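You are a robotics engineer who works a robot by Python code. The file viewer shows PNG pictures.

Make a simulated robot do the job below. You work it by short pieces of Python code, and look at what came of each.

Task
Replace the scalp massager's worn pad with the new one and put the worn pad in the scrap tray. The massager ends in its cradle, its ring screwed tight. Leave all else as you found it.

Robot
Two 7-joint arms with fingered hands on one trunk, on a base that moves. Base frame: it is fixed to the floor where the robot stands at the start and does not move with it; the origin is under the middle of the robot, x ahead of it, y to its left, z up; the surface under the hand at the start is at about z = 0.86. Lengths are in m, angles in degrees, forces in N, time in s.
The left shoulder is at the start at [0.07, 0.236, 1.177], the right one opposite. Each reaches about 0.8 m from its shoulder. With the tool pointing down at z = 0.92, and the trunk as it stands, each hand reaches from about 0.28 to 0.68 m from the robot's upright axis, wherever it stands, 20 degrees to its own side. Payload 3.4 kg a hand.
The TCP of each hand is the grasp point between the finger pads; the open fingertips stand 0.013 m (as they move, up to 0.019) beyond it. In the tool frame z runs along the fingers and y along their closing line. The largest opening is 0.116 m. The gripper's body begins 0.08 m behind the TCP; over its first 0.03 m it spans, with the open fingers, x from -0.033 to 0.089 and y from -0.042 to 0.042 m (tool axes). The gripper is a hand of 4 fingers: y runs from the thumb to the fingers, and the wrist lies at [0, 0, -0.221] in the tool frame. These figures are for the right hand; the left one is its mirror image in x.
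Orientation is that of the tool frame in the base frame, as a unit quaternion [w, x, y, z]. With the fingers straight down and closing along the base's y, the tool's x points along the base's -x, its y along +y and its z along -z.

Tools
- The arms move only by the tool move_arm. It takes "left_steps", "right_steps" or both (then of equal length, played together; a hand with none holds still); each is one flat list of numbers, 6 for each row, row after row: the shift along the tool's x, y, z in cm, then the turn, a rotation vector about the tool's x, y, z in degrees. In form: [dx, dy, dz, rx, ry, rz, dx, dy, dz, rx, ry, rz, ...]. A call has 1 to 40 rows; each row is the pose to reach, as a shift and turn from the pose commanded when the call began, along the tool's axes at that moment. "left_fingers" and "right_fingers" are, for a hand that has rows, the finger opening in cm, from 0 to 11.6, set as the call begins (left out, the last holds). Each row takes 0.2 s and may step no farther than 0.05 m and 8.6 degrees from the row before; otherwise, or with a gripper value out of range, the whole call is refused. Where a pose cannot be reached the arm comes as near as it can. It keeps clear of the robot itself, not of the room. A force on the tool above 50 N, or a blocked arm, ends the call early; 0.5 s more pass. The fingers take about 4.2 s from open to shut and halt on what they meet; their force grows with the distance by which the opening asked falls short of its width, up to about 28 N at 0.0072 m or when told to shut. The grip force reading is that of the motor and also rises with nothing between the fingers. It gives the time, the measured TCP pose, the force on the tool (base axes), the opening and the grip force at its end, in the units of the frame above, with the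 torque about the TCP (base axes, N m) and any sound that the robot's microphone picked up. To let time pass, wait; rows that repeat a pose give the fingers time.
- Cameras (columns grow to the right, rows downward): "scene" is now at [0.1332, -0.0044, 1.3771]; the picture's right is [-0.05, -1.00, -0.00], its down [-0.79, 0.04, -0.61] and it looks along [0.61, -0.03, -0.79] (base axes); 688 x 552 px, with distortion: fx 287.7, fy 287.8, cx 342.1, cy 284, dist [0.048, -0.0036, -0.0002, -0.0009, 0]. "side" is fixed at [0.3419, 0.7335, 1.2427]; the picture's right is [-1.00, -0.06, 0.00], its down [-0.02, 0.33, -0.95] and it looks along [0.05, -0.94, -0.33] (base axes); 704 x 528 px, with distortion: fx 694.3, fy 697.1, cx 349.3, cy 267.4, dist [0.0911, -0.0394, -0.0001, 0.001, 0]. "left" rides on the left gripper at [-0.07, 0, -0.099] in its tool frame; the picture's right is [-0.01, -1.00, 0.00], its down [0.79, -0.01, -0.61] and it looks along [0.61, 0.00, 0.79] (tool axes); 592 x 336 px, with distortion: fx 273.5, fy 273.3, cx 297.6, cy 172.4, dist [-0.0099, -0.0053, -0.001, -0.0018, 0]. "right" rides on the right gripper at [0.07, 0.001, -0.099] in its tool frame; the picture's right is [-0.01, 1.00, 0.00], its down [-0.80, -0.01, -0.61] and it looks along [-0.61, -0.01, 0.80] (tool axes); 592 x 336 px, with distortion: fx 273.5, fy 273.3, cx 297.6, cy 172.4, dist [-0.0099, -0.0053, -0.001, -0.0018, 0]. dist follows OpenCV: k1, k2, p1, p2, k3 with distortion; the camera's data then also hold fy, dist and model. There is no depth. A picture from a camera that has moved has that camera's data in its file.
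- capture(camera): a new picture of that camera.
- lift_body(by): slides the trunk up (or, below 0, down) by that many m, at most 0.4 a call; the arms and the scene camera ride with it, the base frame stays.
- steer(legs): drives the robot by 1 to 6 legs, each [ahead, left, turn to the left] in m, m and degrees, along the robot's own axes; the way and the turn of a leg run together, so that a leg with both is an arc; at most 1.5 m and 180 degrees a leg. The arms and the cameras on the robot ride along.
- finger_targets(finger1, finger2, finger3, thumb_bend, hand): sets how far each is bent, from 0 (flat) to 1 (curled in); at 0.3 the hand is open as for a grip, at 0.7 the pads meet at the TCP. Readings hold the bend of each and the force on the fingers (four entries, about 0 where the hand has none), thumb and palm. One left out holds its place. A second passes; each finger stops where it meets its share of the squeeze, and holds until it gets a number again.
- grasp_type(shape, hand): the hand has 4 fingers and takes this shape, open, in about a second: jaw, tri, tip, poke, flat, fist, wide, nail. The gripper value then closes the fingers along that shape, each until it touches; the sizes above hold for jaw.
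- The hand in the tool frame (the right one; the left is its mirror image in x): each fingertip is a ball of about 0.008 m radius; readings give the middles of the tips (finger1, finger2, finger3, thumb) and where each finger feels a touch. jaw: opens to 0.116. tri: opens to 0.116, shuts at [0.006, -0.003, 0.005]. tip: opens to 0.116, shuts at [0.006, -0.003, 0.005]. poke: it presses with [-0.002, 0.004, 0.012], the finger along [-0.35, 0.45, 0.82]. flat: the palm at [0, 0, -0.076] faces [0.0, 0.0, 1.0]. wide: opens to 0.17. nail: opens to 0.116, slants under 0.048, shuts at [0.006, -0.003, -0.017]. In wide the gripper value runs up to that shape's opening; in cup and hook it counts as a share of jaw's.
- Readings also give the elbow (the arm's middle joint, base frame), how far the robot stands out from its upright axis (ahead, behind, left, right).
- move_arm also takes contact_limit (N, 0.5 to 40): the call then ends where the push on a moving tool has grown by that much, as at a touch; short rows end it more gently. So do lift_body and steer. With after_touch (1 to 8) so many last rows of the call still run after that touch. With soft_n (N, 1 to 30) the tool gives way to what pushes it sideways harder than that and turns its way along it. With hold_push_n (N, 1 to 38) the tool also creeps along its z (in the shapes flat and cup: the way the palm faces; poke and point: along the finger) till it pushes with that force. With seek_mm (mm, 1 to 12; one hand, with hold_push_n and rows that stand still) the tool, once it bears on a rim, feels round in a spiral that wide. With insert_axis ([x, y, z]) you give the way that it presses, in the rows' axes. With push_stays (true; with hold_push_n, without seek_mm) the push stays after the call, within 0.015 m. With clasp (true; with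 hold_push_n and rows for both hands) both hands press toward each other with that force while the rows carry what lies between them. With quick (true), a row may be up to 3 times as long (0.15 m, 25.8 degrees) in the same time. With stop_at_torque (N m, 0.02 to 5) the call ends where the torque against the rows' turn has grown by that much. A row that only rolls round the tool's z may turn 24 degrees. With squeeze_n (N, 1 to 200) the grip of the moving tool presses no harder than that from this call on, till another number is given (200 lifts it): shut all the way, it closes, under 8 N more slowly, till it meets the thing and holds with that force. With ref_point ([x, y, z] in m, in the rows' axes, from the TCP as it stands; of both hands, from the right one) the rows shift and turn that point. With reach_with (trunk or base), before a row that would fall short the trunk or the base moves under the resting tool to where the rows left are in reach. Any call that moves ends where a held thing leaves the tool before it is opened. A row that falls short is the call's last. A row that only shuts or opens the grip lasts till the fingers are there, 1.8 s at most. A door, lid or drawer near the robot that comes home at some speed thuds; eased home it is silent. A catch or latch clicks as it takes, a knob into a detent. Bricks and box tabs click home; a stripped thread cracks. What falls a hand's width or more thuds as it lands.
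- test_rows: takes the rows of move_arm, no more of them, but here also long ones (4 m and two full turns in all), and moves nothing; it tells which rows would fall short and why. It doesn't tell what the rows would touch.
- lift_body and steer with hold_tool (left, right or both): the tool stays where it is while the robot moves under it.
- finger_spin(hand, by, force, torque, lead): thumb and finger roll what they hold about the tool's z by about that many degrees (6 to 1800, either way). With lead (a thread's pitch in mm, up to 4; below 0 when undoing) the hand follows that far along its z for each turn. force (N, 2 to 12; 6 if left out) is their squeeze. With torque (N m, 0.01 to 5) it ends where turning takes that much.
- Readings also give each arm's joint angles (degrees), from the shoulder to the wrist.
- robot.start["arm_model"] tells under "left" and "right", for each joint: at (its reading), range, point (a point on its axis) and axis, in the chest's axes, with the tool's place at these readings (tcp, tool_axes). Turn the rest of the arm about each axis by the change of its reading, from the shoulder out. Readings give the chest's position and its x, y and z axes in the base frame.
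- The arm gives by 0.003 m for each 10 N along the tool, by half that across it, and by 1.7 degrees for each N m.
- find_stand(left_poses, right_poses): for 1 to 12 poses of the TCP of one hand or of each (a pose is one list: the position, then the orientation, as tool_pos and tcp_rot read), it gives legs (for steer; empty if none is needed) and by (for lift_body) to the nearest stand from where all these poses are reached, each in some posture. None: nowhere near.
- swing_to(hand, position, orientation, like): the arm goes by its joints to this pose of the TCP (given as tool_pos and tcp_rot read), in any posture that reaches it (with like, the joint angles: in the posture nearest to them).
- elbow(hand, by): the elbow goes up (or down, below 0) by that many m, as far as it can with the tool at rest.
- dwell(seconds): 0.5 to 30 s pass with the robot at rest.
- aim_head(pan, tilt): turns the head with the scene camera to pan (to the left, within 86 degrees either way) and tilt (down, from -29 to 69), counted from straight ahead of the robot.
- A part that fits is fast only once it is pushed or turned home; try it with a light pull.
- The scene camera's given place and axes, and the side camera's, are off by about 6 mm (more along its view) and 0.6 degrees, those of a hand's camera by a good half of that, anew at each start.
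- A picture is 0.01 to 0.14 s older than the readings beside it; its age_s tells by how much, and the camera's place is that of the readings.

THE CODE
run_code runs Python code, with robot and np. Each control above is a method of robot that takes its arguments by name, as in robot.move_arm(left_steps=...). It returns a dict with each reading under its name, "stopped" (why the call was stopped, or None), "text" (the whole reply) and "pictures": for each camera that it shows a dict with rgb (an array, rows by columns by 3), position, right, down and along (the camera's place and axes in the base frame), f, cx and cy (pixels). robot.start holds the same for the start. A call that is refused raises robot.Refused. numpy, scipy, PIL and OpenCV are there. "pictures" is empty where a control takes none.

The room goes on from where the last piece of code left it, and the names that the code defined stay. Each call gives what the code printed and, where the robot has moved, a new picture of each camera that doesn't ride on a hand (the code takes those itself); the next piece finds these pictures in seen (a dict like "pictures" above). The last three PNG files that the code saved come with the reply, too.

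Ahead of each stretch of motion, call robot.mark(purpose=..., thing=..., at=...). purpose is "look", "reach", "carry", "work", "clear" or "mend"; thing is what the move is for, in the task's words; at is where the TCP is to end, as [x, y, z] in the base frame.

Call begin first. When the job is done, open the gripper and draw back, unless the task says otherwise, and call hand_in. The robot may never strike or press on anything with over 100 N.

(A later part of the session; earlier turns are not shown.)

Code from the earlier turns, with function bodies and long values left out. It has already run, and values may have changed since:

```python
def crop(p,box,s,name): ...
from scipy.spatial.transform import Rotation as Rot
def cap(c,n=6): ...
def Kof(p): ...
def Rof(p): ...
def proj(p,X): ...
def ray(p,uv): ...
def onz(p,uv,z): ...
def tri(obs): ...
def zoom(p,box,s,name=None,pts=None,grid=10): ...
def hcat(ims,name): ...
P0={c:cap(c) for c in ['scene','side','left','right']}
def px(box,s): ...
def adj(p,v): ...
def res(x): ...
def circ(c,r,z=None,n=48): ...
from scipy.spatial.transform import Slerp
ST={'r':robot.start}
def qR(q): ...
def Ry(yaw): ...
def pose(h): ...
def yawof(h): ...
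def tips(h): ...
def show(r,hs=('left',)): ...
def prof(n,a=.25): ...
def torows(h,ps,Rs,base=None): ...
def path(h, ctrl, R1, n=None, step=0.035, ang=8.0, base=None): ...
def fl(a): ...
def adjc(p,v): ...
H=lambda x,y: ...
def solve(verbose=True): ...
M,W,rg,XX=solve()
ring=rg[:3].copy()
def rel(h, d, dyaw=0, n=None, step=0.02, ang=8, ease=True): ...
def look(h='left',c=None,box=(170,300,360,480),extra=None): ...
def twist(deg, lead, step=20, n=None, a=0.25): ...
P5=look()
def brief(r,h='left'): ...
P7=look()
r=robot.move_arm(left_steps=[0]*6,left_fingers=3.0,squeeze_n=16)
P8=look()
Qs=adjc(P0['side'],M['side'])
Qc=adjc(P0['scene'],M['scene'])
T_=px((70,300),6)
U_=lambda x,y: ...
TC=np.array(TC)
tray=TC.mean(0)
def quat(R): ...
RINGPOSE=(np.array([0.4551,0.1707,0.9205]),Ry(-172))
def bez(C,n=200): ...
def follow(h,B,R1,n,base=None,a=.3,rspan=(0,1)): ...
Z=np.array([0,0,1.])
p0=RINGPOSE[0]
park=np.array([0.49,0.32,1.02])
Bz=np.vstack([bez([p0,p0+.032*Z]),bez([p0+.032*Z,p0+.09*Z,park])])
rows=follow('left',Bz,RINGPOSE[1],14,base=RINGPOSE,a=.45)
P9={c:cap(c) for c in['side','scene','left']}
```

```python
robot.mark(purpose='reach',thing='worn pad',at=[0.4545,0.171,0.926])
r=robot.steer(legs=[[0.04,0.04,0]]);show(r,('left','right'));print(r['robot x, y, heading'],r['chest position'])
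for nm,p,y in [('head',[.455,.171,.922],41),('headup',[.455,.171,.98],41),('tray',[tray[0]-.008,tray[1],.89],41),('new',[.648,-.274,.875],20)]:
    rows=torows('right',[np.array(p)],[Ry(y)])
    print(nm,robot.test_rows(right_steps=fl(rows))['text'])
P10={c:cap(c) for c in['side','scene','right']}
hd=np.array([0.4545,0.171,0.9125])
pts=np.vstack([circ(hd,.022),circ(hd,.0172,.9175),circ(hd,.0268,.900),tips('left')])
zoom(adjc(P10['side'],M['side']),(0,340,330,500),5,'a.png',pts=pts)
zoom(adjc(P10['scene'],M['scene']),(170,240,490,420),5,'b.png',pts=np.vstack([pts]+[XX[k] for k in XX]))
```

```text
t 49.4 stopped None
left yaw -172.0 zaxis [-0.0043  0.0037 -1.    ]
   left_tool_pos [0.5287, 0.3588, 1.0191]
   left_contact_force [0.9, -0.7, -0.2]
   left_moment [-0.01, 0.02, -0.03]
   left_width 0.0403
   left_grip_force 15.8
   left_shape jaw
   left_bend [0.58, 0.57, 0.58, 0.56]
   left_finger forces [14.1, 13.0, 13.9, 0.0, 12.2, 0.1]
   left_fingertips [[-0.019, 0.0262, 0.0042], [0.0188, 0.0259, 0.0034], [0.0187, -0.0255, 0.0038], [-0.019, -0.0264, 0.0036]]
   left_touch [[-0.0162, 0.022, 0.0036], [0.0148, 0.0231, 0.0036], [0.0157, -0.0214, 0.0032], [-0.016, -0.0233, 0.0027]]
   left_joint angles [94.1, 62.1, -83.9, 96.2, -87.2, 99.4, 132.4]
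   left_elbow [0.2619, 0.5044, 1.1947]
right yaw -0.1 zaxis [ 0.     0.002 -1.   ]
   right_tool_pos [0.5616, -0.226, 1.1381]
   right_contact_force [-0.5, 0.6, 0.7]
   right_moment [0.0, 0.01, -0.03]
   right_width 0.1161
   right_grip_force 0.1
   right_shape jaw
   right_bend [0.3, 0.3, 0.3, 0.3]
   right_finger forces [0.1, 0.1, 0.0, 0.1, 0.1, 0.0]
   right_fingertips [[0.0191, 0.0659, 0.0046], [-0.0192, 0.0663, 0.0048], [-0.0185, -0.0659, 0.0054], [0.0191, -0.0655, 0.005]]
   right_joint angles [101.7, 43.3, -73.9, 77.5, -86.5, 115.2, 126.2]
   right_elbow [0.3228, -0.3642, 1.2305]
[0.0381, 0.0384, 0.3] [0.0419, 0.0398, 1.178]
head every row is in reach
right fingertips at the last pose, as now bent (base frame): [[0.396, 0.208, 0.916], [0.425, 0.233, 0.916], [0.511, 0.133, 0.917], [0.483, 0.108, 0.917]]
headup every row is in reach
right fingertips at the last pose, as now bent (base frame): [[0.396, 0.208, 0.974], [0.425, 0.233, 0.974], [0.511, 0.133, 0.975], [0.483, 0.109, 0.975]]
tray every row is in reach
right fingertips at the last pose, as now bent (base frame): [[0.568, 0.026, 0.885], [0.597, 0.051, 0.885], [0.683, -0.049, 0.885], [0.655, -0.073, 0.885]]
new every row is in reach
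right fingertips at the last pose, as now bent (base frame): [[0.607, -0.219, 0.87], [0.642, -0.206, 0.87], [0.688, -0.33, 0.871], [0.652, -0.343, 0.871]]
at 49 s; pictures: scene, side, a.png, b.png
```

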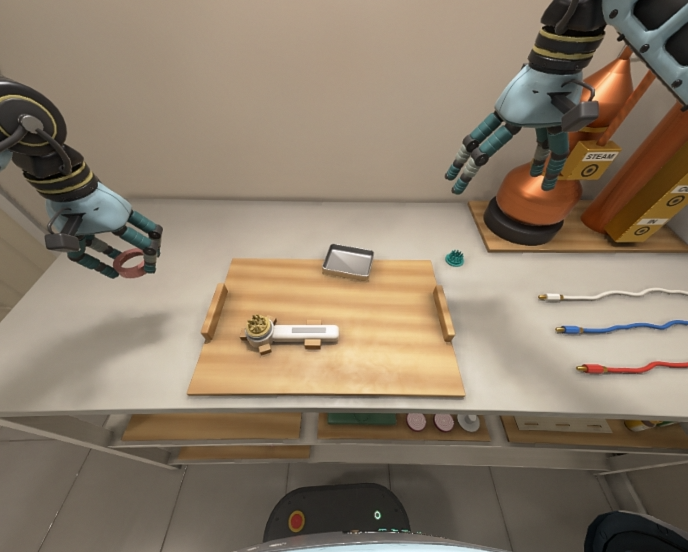

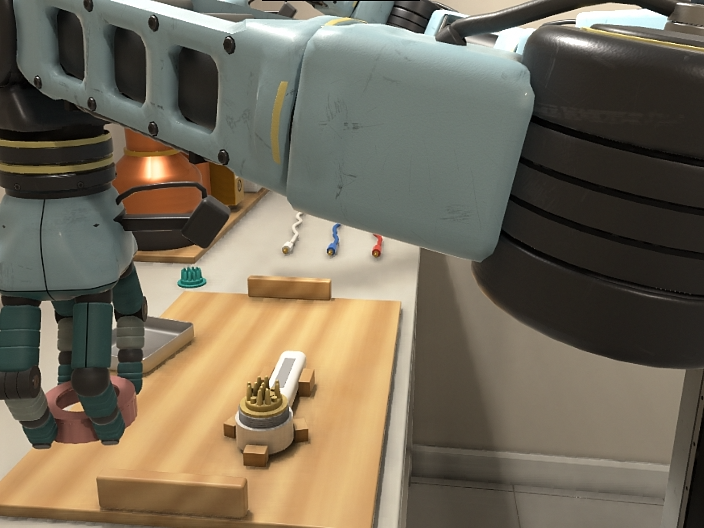

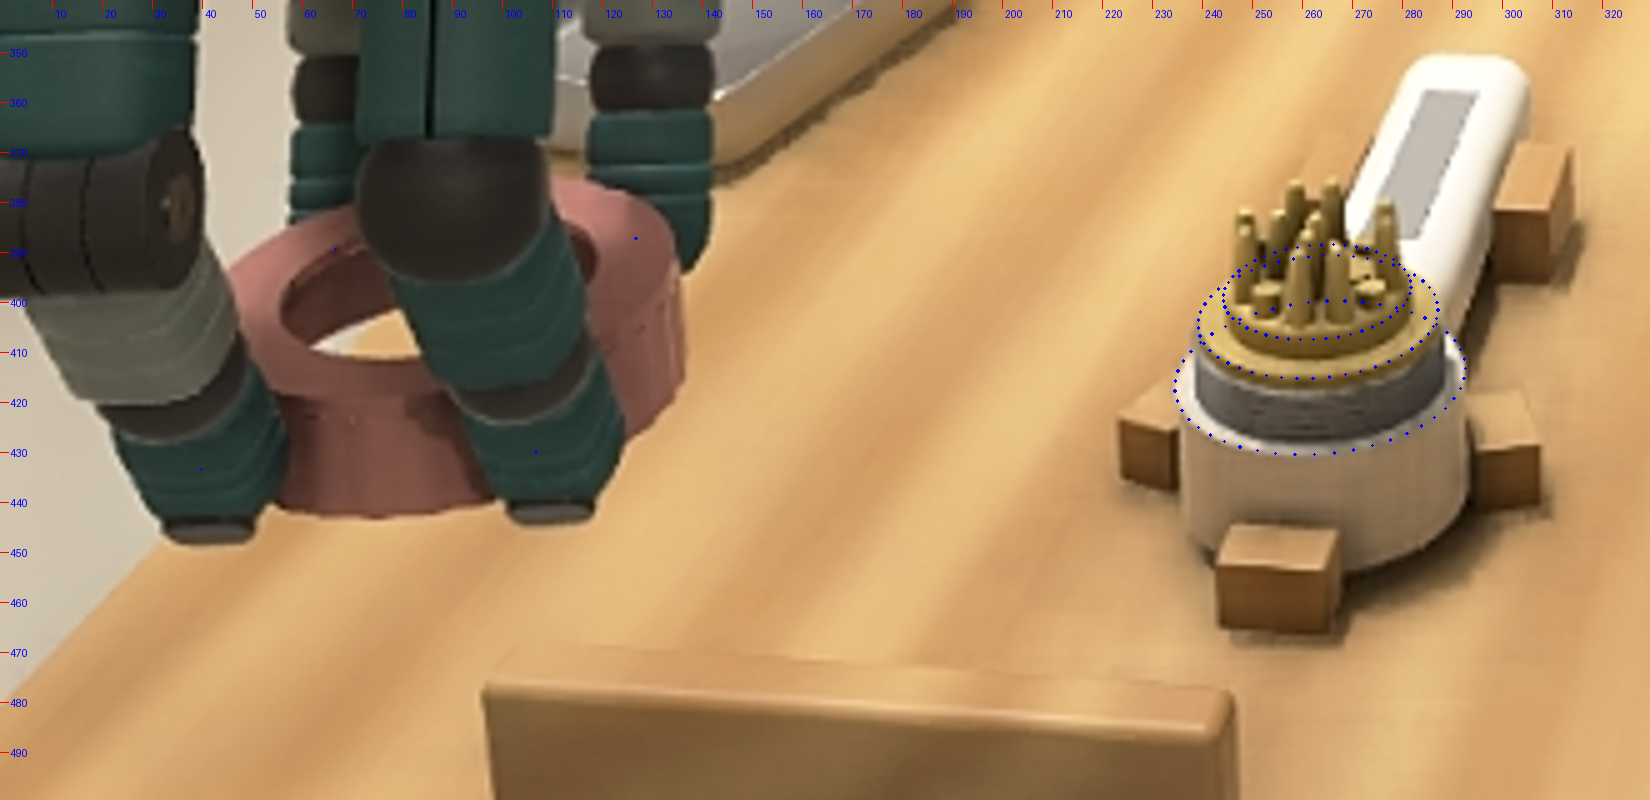

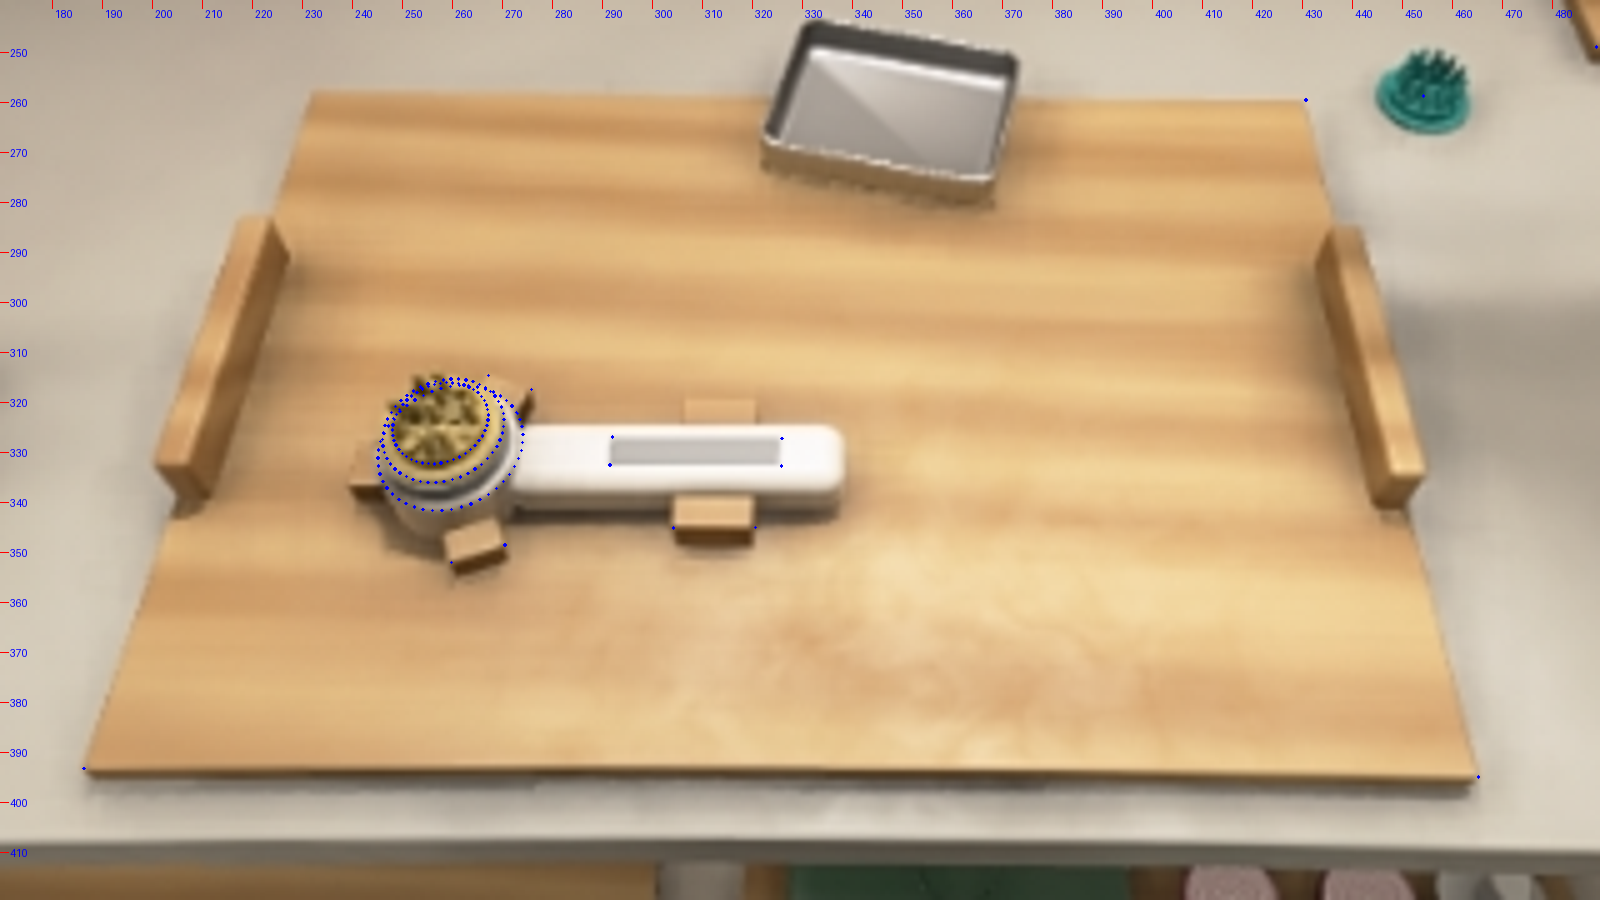

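```python
hd=np.array([0.4545,0.171,0.913])
p0=pose('right')[0];tg=np.array([hd[0],hd[1],0.958])
rows=follow('right',bez([p0,[0.47,0.10,1.08],[hd[0],hd[1],1.03],tg]),Ry(41),19)
print(robot.test_rows(right_steps=fl(rows))['text'])
robot.mark(purpose='reach',thing='worn pad',at=[0.4545,0.171,0.926])
r=robot.move_arm(right_steps=fl(rows),right_fingers=4.2);show(r,('right',))
def lookR(c,box=(170,300,360,480),zs=0):
    Pn={k:cap(k,4) for k in ['side','right']}
    pts=np.vstack([circ(c,.022),tips('right')])
    zoom(adjc(Pn['right'],M['right']),(150,20,450,260),4,'a.png',pts=pts,grid=20)
    zoom(adjc(Pn['side'],M['side']),box,6,'b.png',pts=pts)
    Pn['r']=ST['r']
    return Pn
P11=lookR(hd)
```

```text
every row is in reach
right fingertips at the last pose, as now bent (base frame): [[0.396, 0.208, 0.953], [0.424, 0.233, 0.953], [0.511, 0.134, 0.953], [0.482, 0.109, 0.953]]
t 54.7 stopped None
right yaw 40.7 zaxis [-0.0031 -0.0033 -1.    ]
   right_tool_pos [0.452, 0.1712, 0.9601]
   right_contact_force [-0.6, 1.2, 0.6]
   right_moment [-0.01, 0.03, -0.02]
   right_width 0.041
   right_grip_force 0.1
   right_shape jaw
   right_bend [0.56, 0.56, 0.56, 0.56]
   right_finger forces [0.1, 0.0, 0.0, 0.0, 0.0, 0.0]
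   right_fingertips [[0.0196, 0.0282, 0.0051], [-0.0187, 0.0288, 0.0053], [-0.0192, -0.0298, 0.0053], [0.0189, -0.029, 0.005]]
   right_joint angles [95.8, -9.2, -95.7, 72.1, -82.5, 85.6, 129.9]
   right_elbow [0.3753, -0.1258, 1.2026]
  * right joints allow a turn about the tool's z of [40.0, -300.0]
at 55 s; pictures: scene, side, a.png, b.png
```

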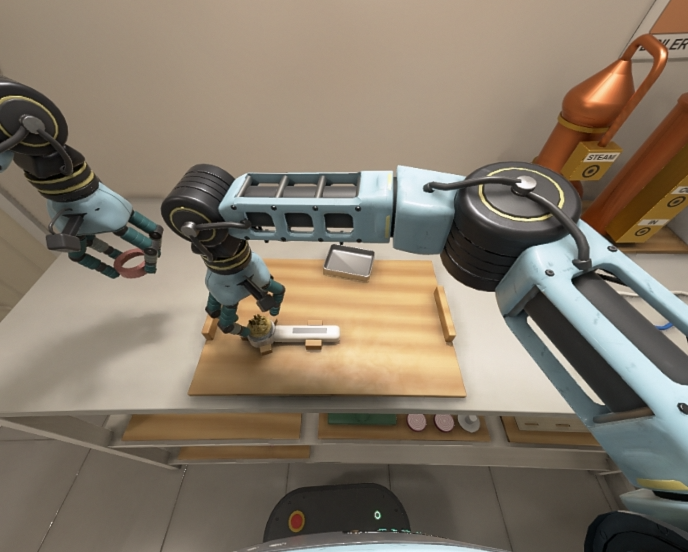

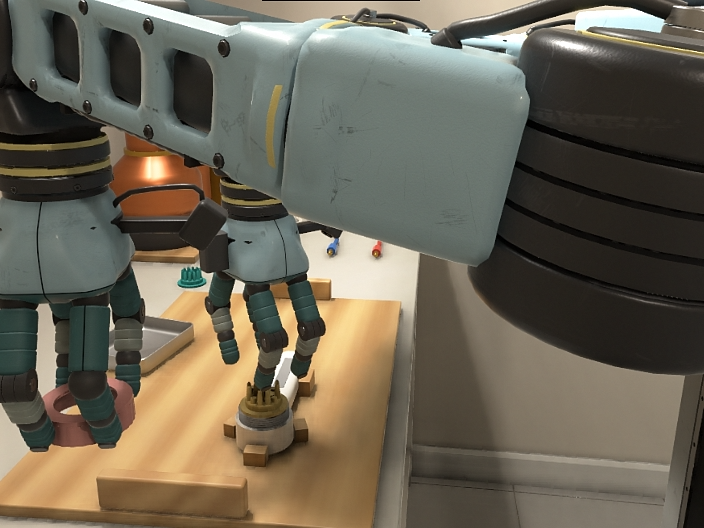

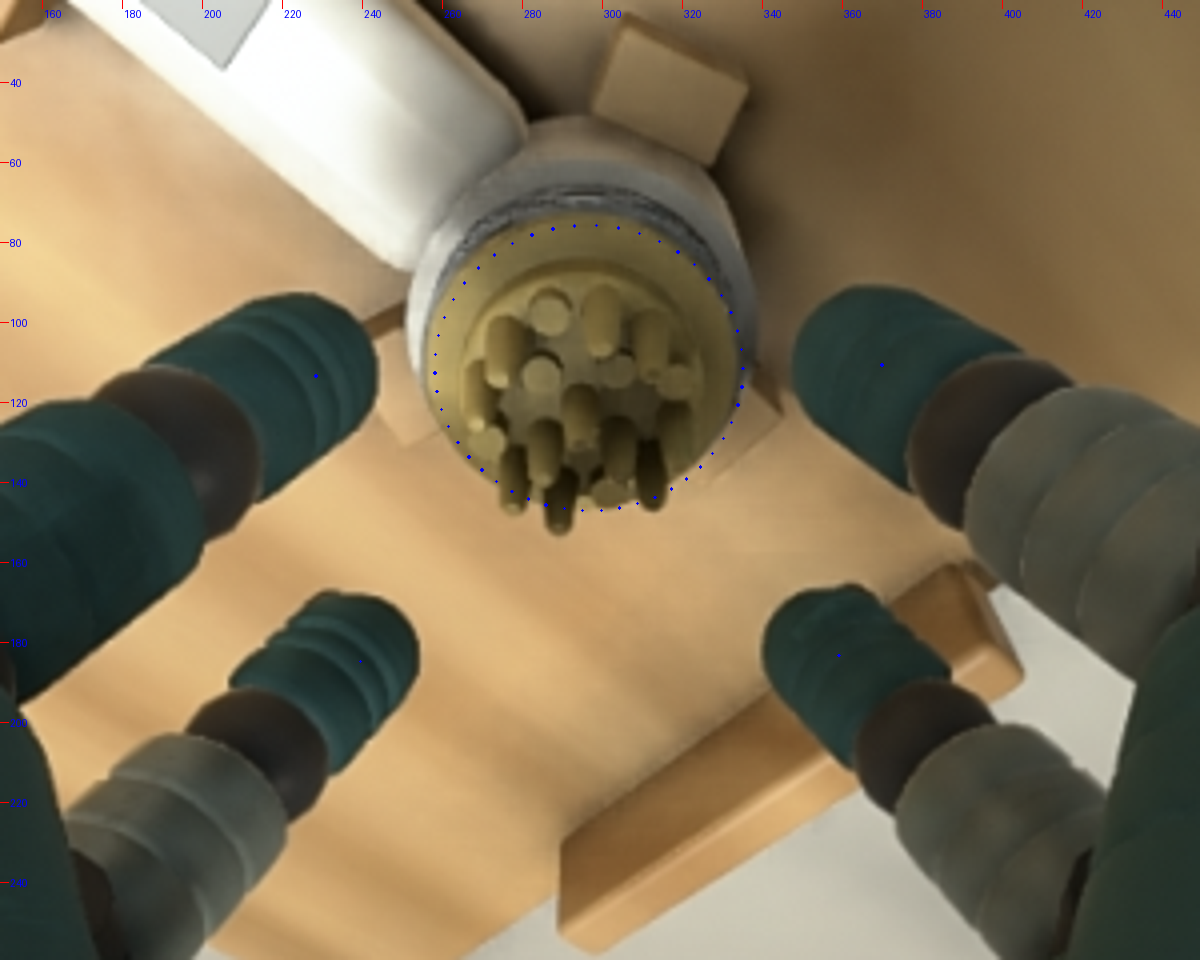

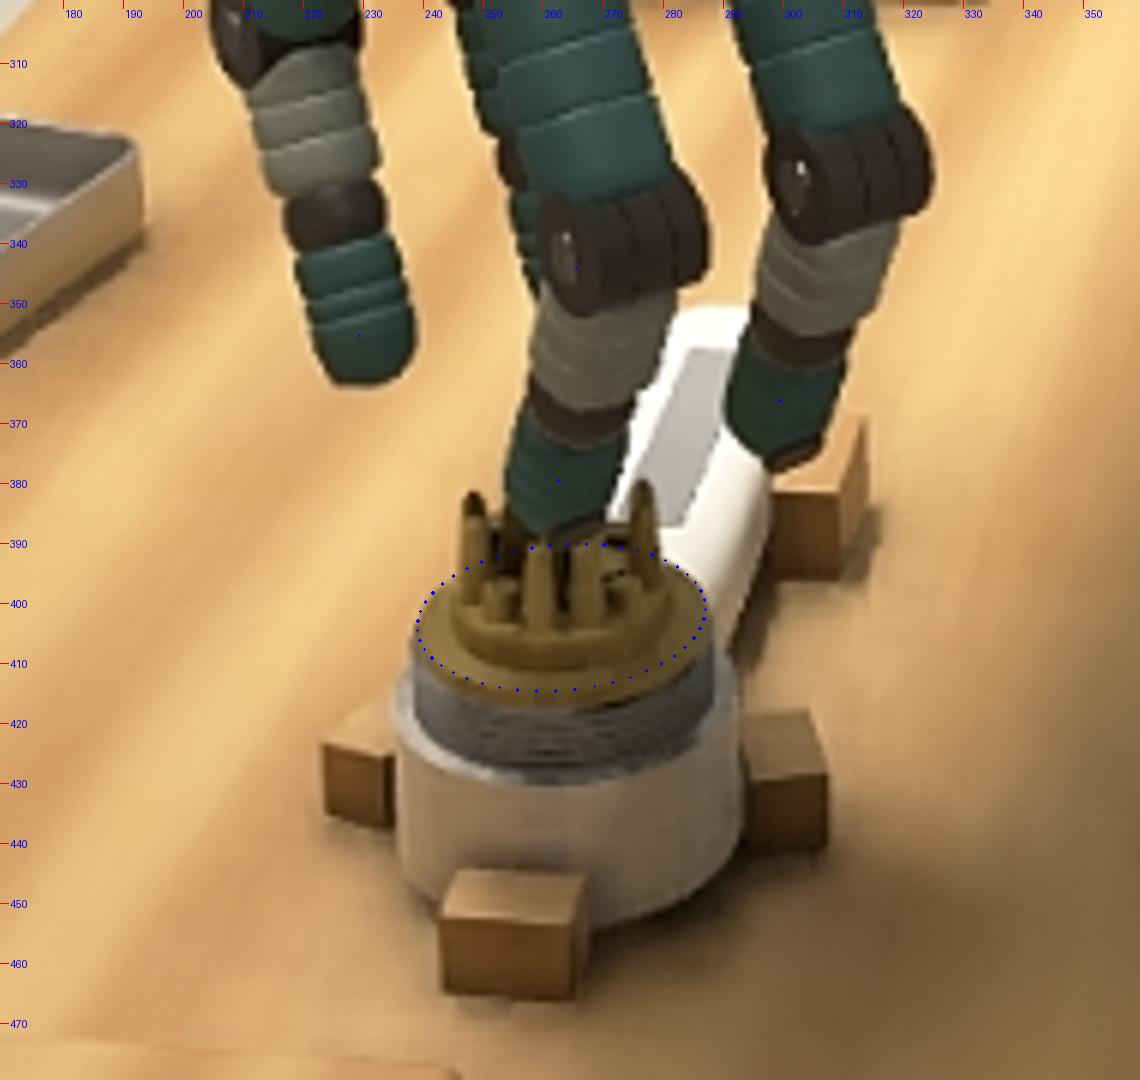

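```python
brief(robot.move_arm(right_steps=fl(rel('right',[0.0018,-0.0002,0.926-0.9595],0,n=4))),'right')
P12=lookR(hd)
r=robot.move_arm(right_steps=[0]*6,right_fingers=0.3,squeeze_n=6);show(r,('right',))
P13=lookR(hd)
zoom(P12['right'],(150,20,450,260),4,'c.png',grid=20)
```

```text
t 56.2 None pos [0.454, 0.1701, 0.9242] yaw 40.7 j7 129.9 F [0.3, 0.0, -0.1] None M [-0.02, 0.02, 0.0] w 0.041 [0.0, 0.1, 0.0, 0.1, 0.0, 0.1]
t 58.2 stopped None
right yaw 40.7 zaxis [-0.0031 -0.0033 -1.    ]
   right_tool_pos [0.454, 0.1701, 0.9246]
   right_contact_force [-1.2, 0.4, 0.2]
   right_mean force [0.02, -0.05, 0.36]
   right_moment [0.05, -0.04, 0.0]
   right_width 0.0119
   right_grip_force 4.7
   right_shape jaw
   right_bend [0.66, 0.64, 0.64, 0.67]
   right_finger forces [4.0, 5.8, 4.8, 0.0, 4.0, 0.1]
   right_fingertips [[0.019, 0.0131, 0.0049], [-0.0191, 0.017, 0.0044], [-0.0188, -0.0167, 0.0049], [0.0195, -0.012, 0.0039]]
   right_touch [[0.0135, 0.0136, 0.0143], [-0.0138, 0.0169, 0.011], [-0.0145, -0.0172, 0.0109], [0.0148, -0.0127, 0.0147]]
   right_joint angles [92.7, -9.4, -98.6, 71.9, -84.6, 82.4, 129.9]
   right_elbow [0.3729, -0.1238, 1.1858]
  * right joints allow a turn about the tool's z of [40.0, -300.0]
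at 58 s; pictures: scene, side, a.png, b.png, c.png
```

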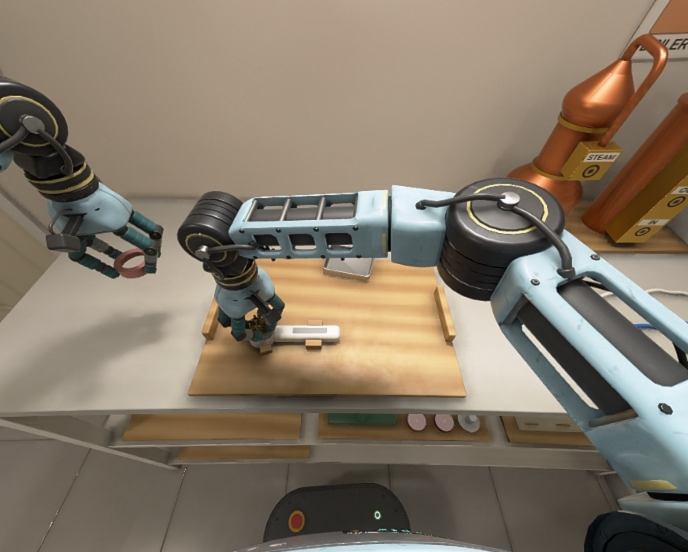

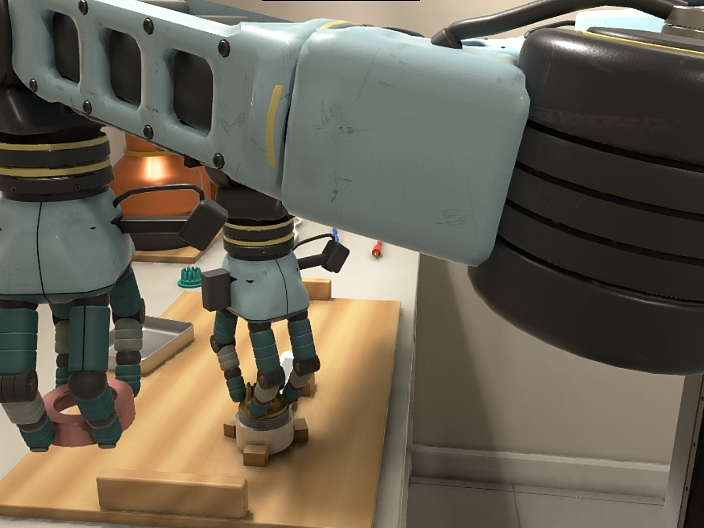

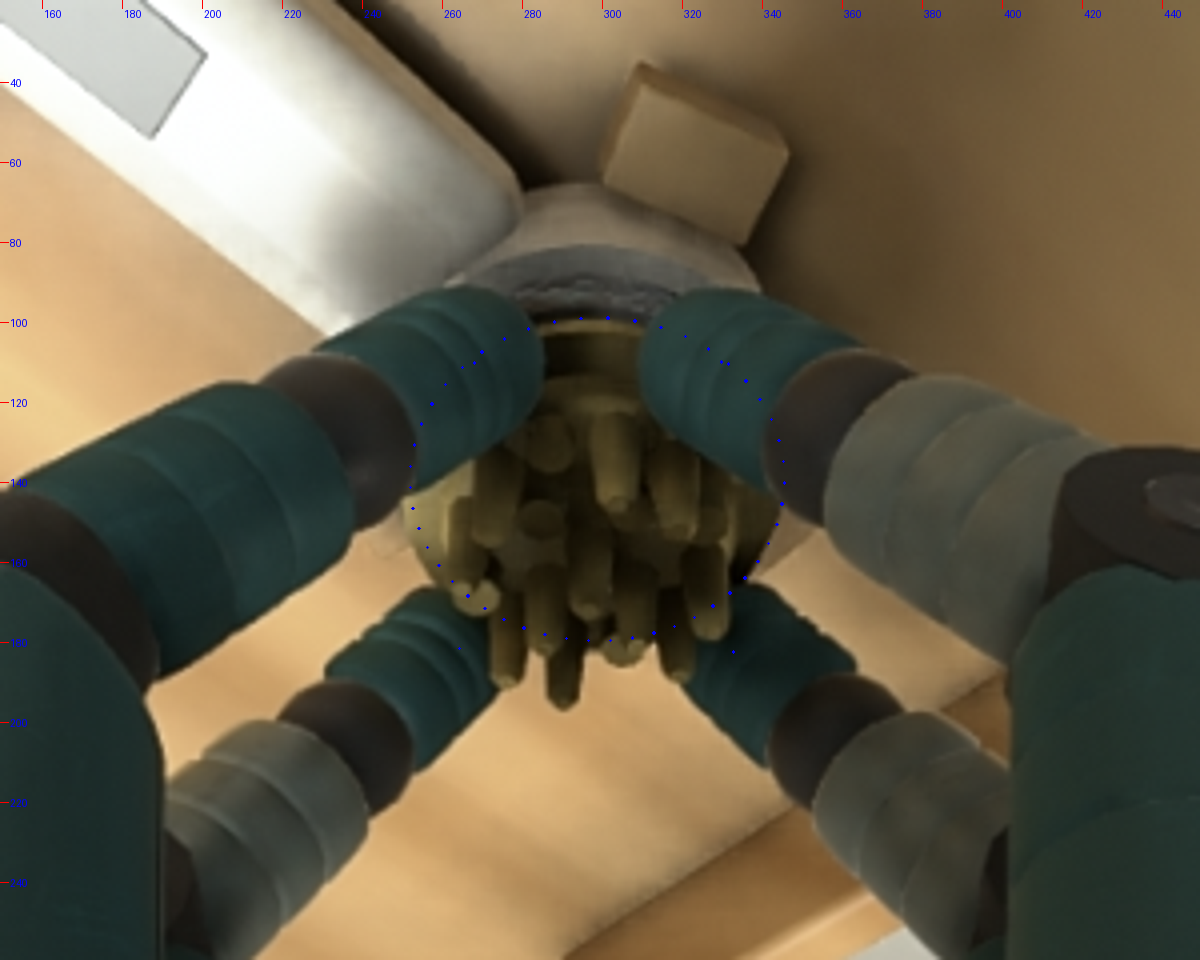

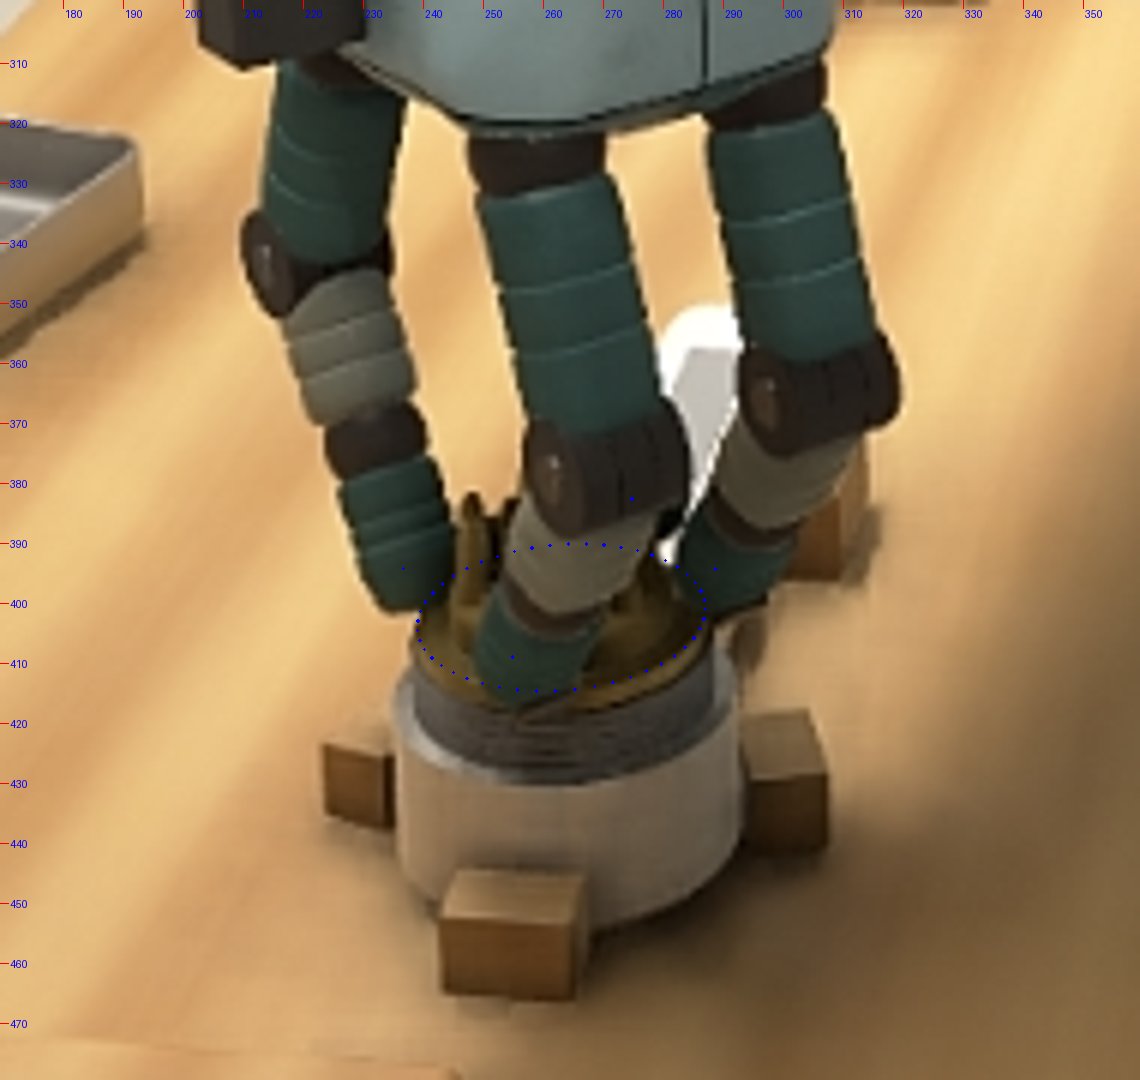

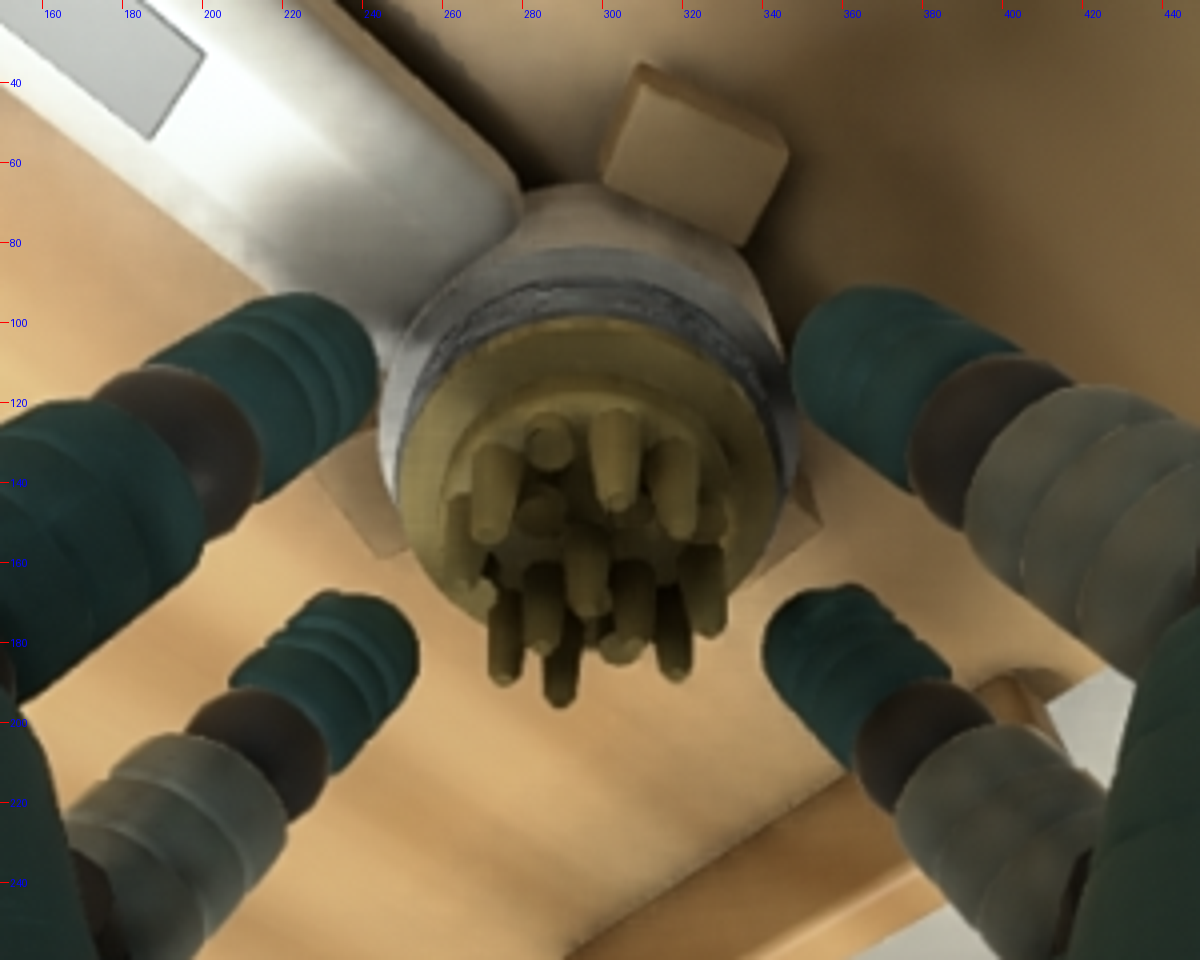

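```python
drop=np.array([tray[0]-.010,tray[1]+.003,0.890])
robot.mark(purpose='carry',thing='worn pad',at=fl(drop))
r=robot.move_arm(right_steps=fl([[0,0,-z,0,0,0] for z in(.2,.7,1.5,2.3,3.0)]));show(r,('right',))
P14=lookR(hd)
```

```text
t 59.9 stopped None
right yaw 40.7 zaxis [-0.0031 -0.0033 -1.    ]
   right_tool_pos [0.4551, 0.172, 0.9555]
   right_contact_force [-0.5, -0.2, 0.3]
   right_moment [0.02, 0.0, 0.03]
   right_width 0.0108
   right_grip_force 5.9
   right_shape jaw
   right_bend [0.67, 0.63, 0.64, 0.67]
   right_finger forces [5.6, 7.9, 7.2, 0.1, 6.2, 0.1]
   right_fingertips [[0.019, 0.0131, 0.0049], [-0.0191, 0.017, 0.0044], [-0.0188, -0.0167, 0.0049], [0.0192, -0.0119, 0.006]]
   right_touch [[0.0138, 0.0135, 0.0135], [-0.0135, 0.0173, 0.0123], [-0.0138, -0.017, 0.0124], [0.0153, -0.0132, 0.0143]]
   right_joint angles [95.5, -9.6, -96.0, 71.5, -82.7, 85.3, 129.7]
   right_elbow [0.3727, -0.1248, 1.1988]
  * right joints allow a turn about the tool's z of [40.0, -300.0]
at 60 s; pictures: scene, side, a.png, b.png
```

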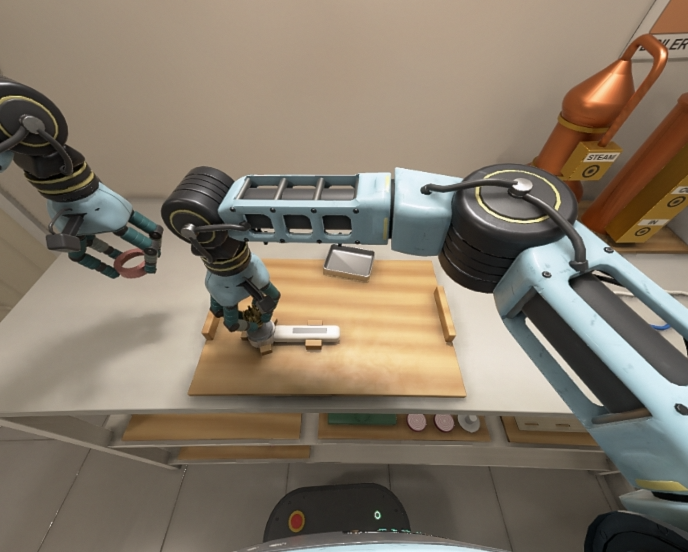

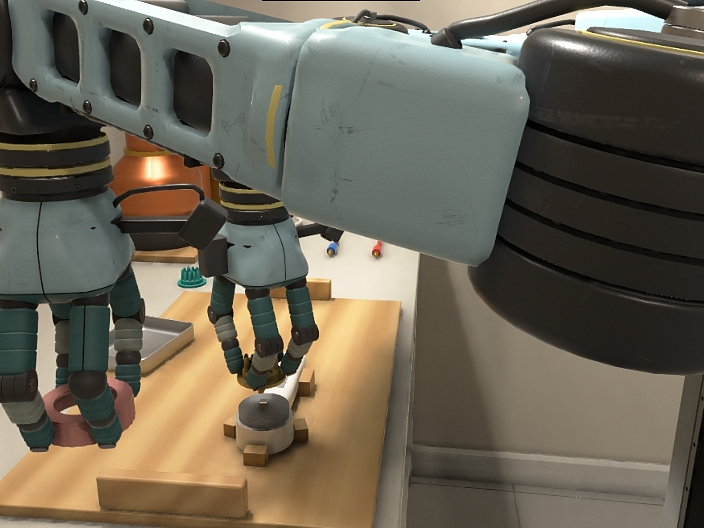

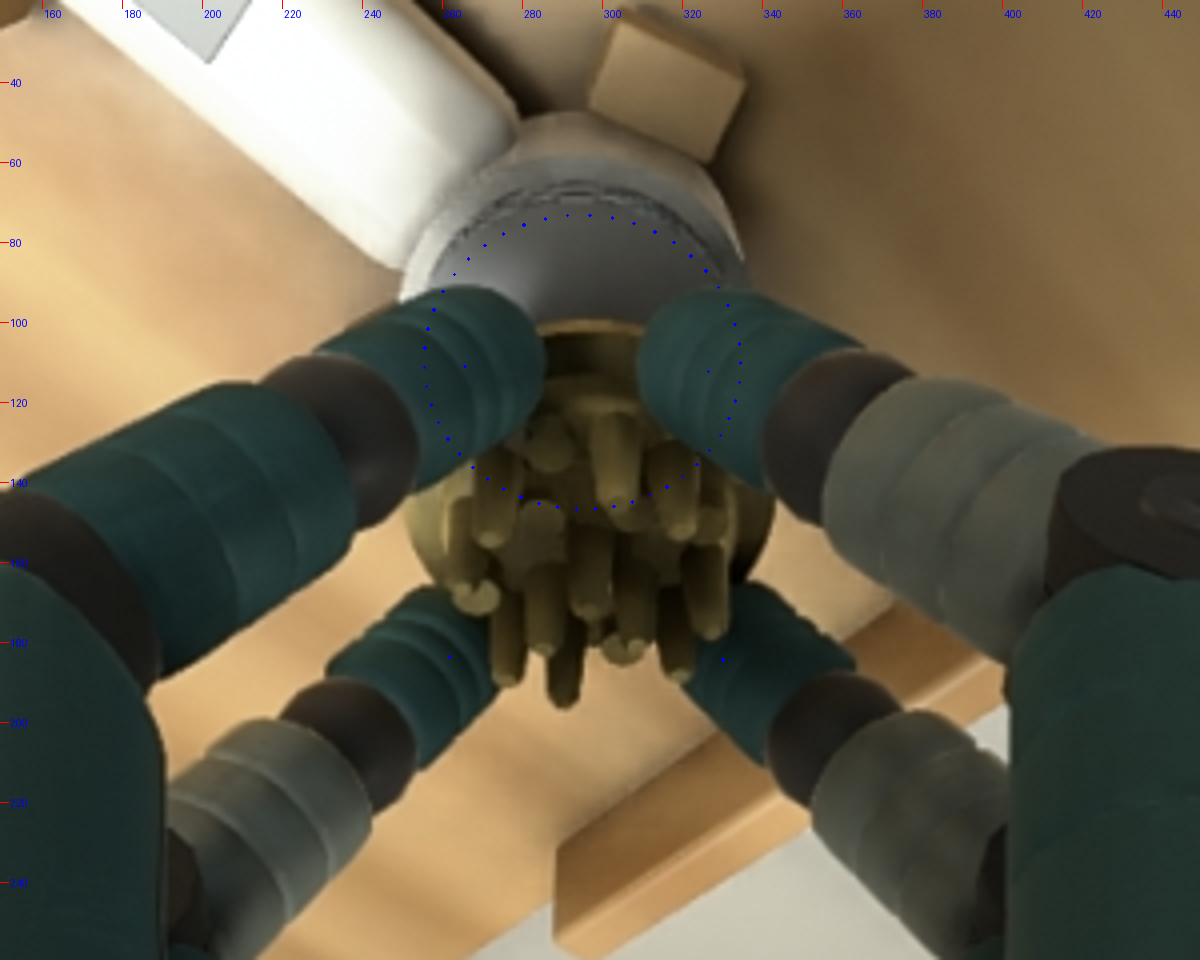

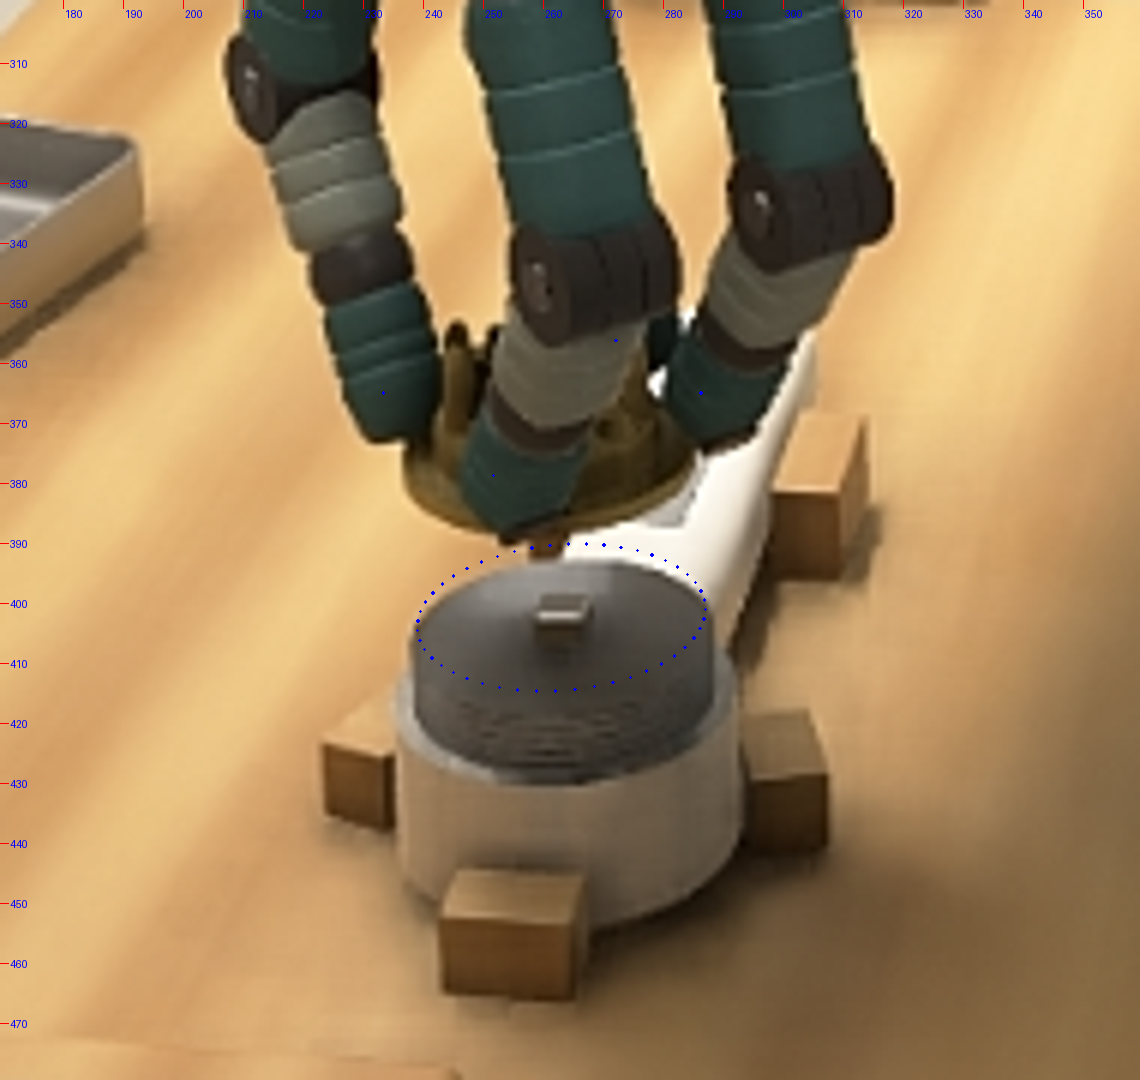

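```python
drop=np.array([tray[0]-.002,tray[1]+.001,0.888])
p0=pose('right')[0];a=drop+.045*Z;b=drop+.008*Z
Bz=np.vstack([bez([p0,[.53,.095,.975],drop+.085*Z,a]),bez([a,b])])
rows=follow('right',Bz,Ry(-14),15,rspan=(0,.85))
print(robot.test_rows(right_steps=fl(rows))['text'])
robot.mark(purpose='carry',thing='worn pad',at=fl(drop))
brief(robot.move_arm(right_steps=fl(rows)),'right')
P15={c:cap(c) for c in['side','scene','right']}
zoom(P15['right'],(100,0,500,300),3,'a.png',grid=20)
hcat([zoom(P15['side'],(230,385,296,435),14),zoom(P15['scene'],(240,310,280,350),16)],'b.png')
```

```text
every row is in reach
right fingertips at the last pose, as now bent (base frame): [[0.618, 0.007, 0.89], [0.656, 0.002, 0.89], [0.648, -0.031, 0.89], [0.612, -0.017, 0.89]]
t 63.5 None pos [0.6324, -0.0098, 0.8949] yaw -13.8 j7 144.7 F [1.3, 0.2, -0.3] None M [-0.02, 0.02, 0.01] w 0.0107 [5.5, 7.7, 7.3, 0.0, 6.4, 0.0]
at 64 s; pictures: scene, side, a.png, b.png
```

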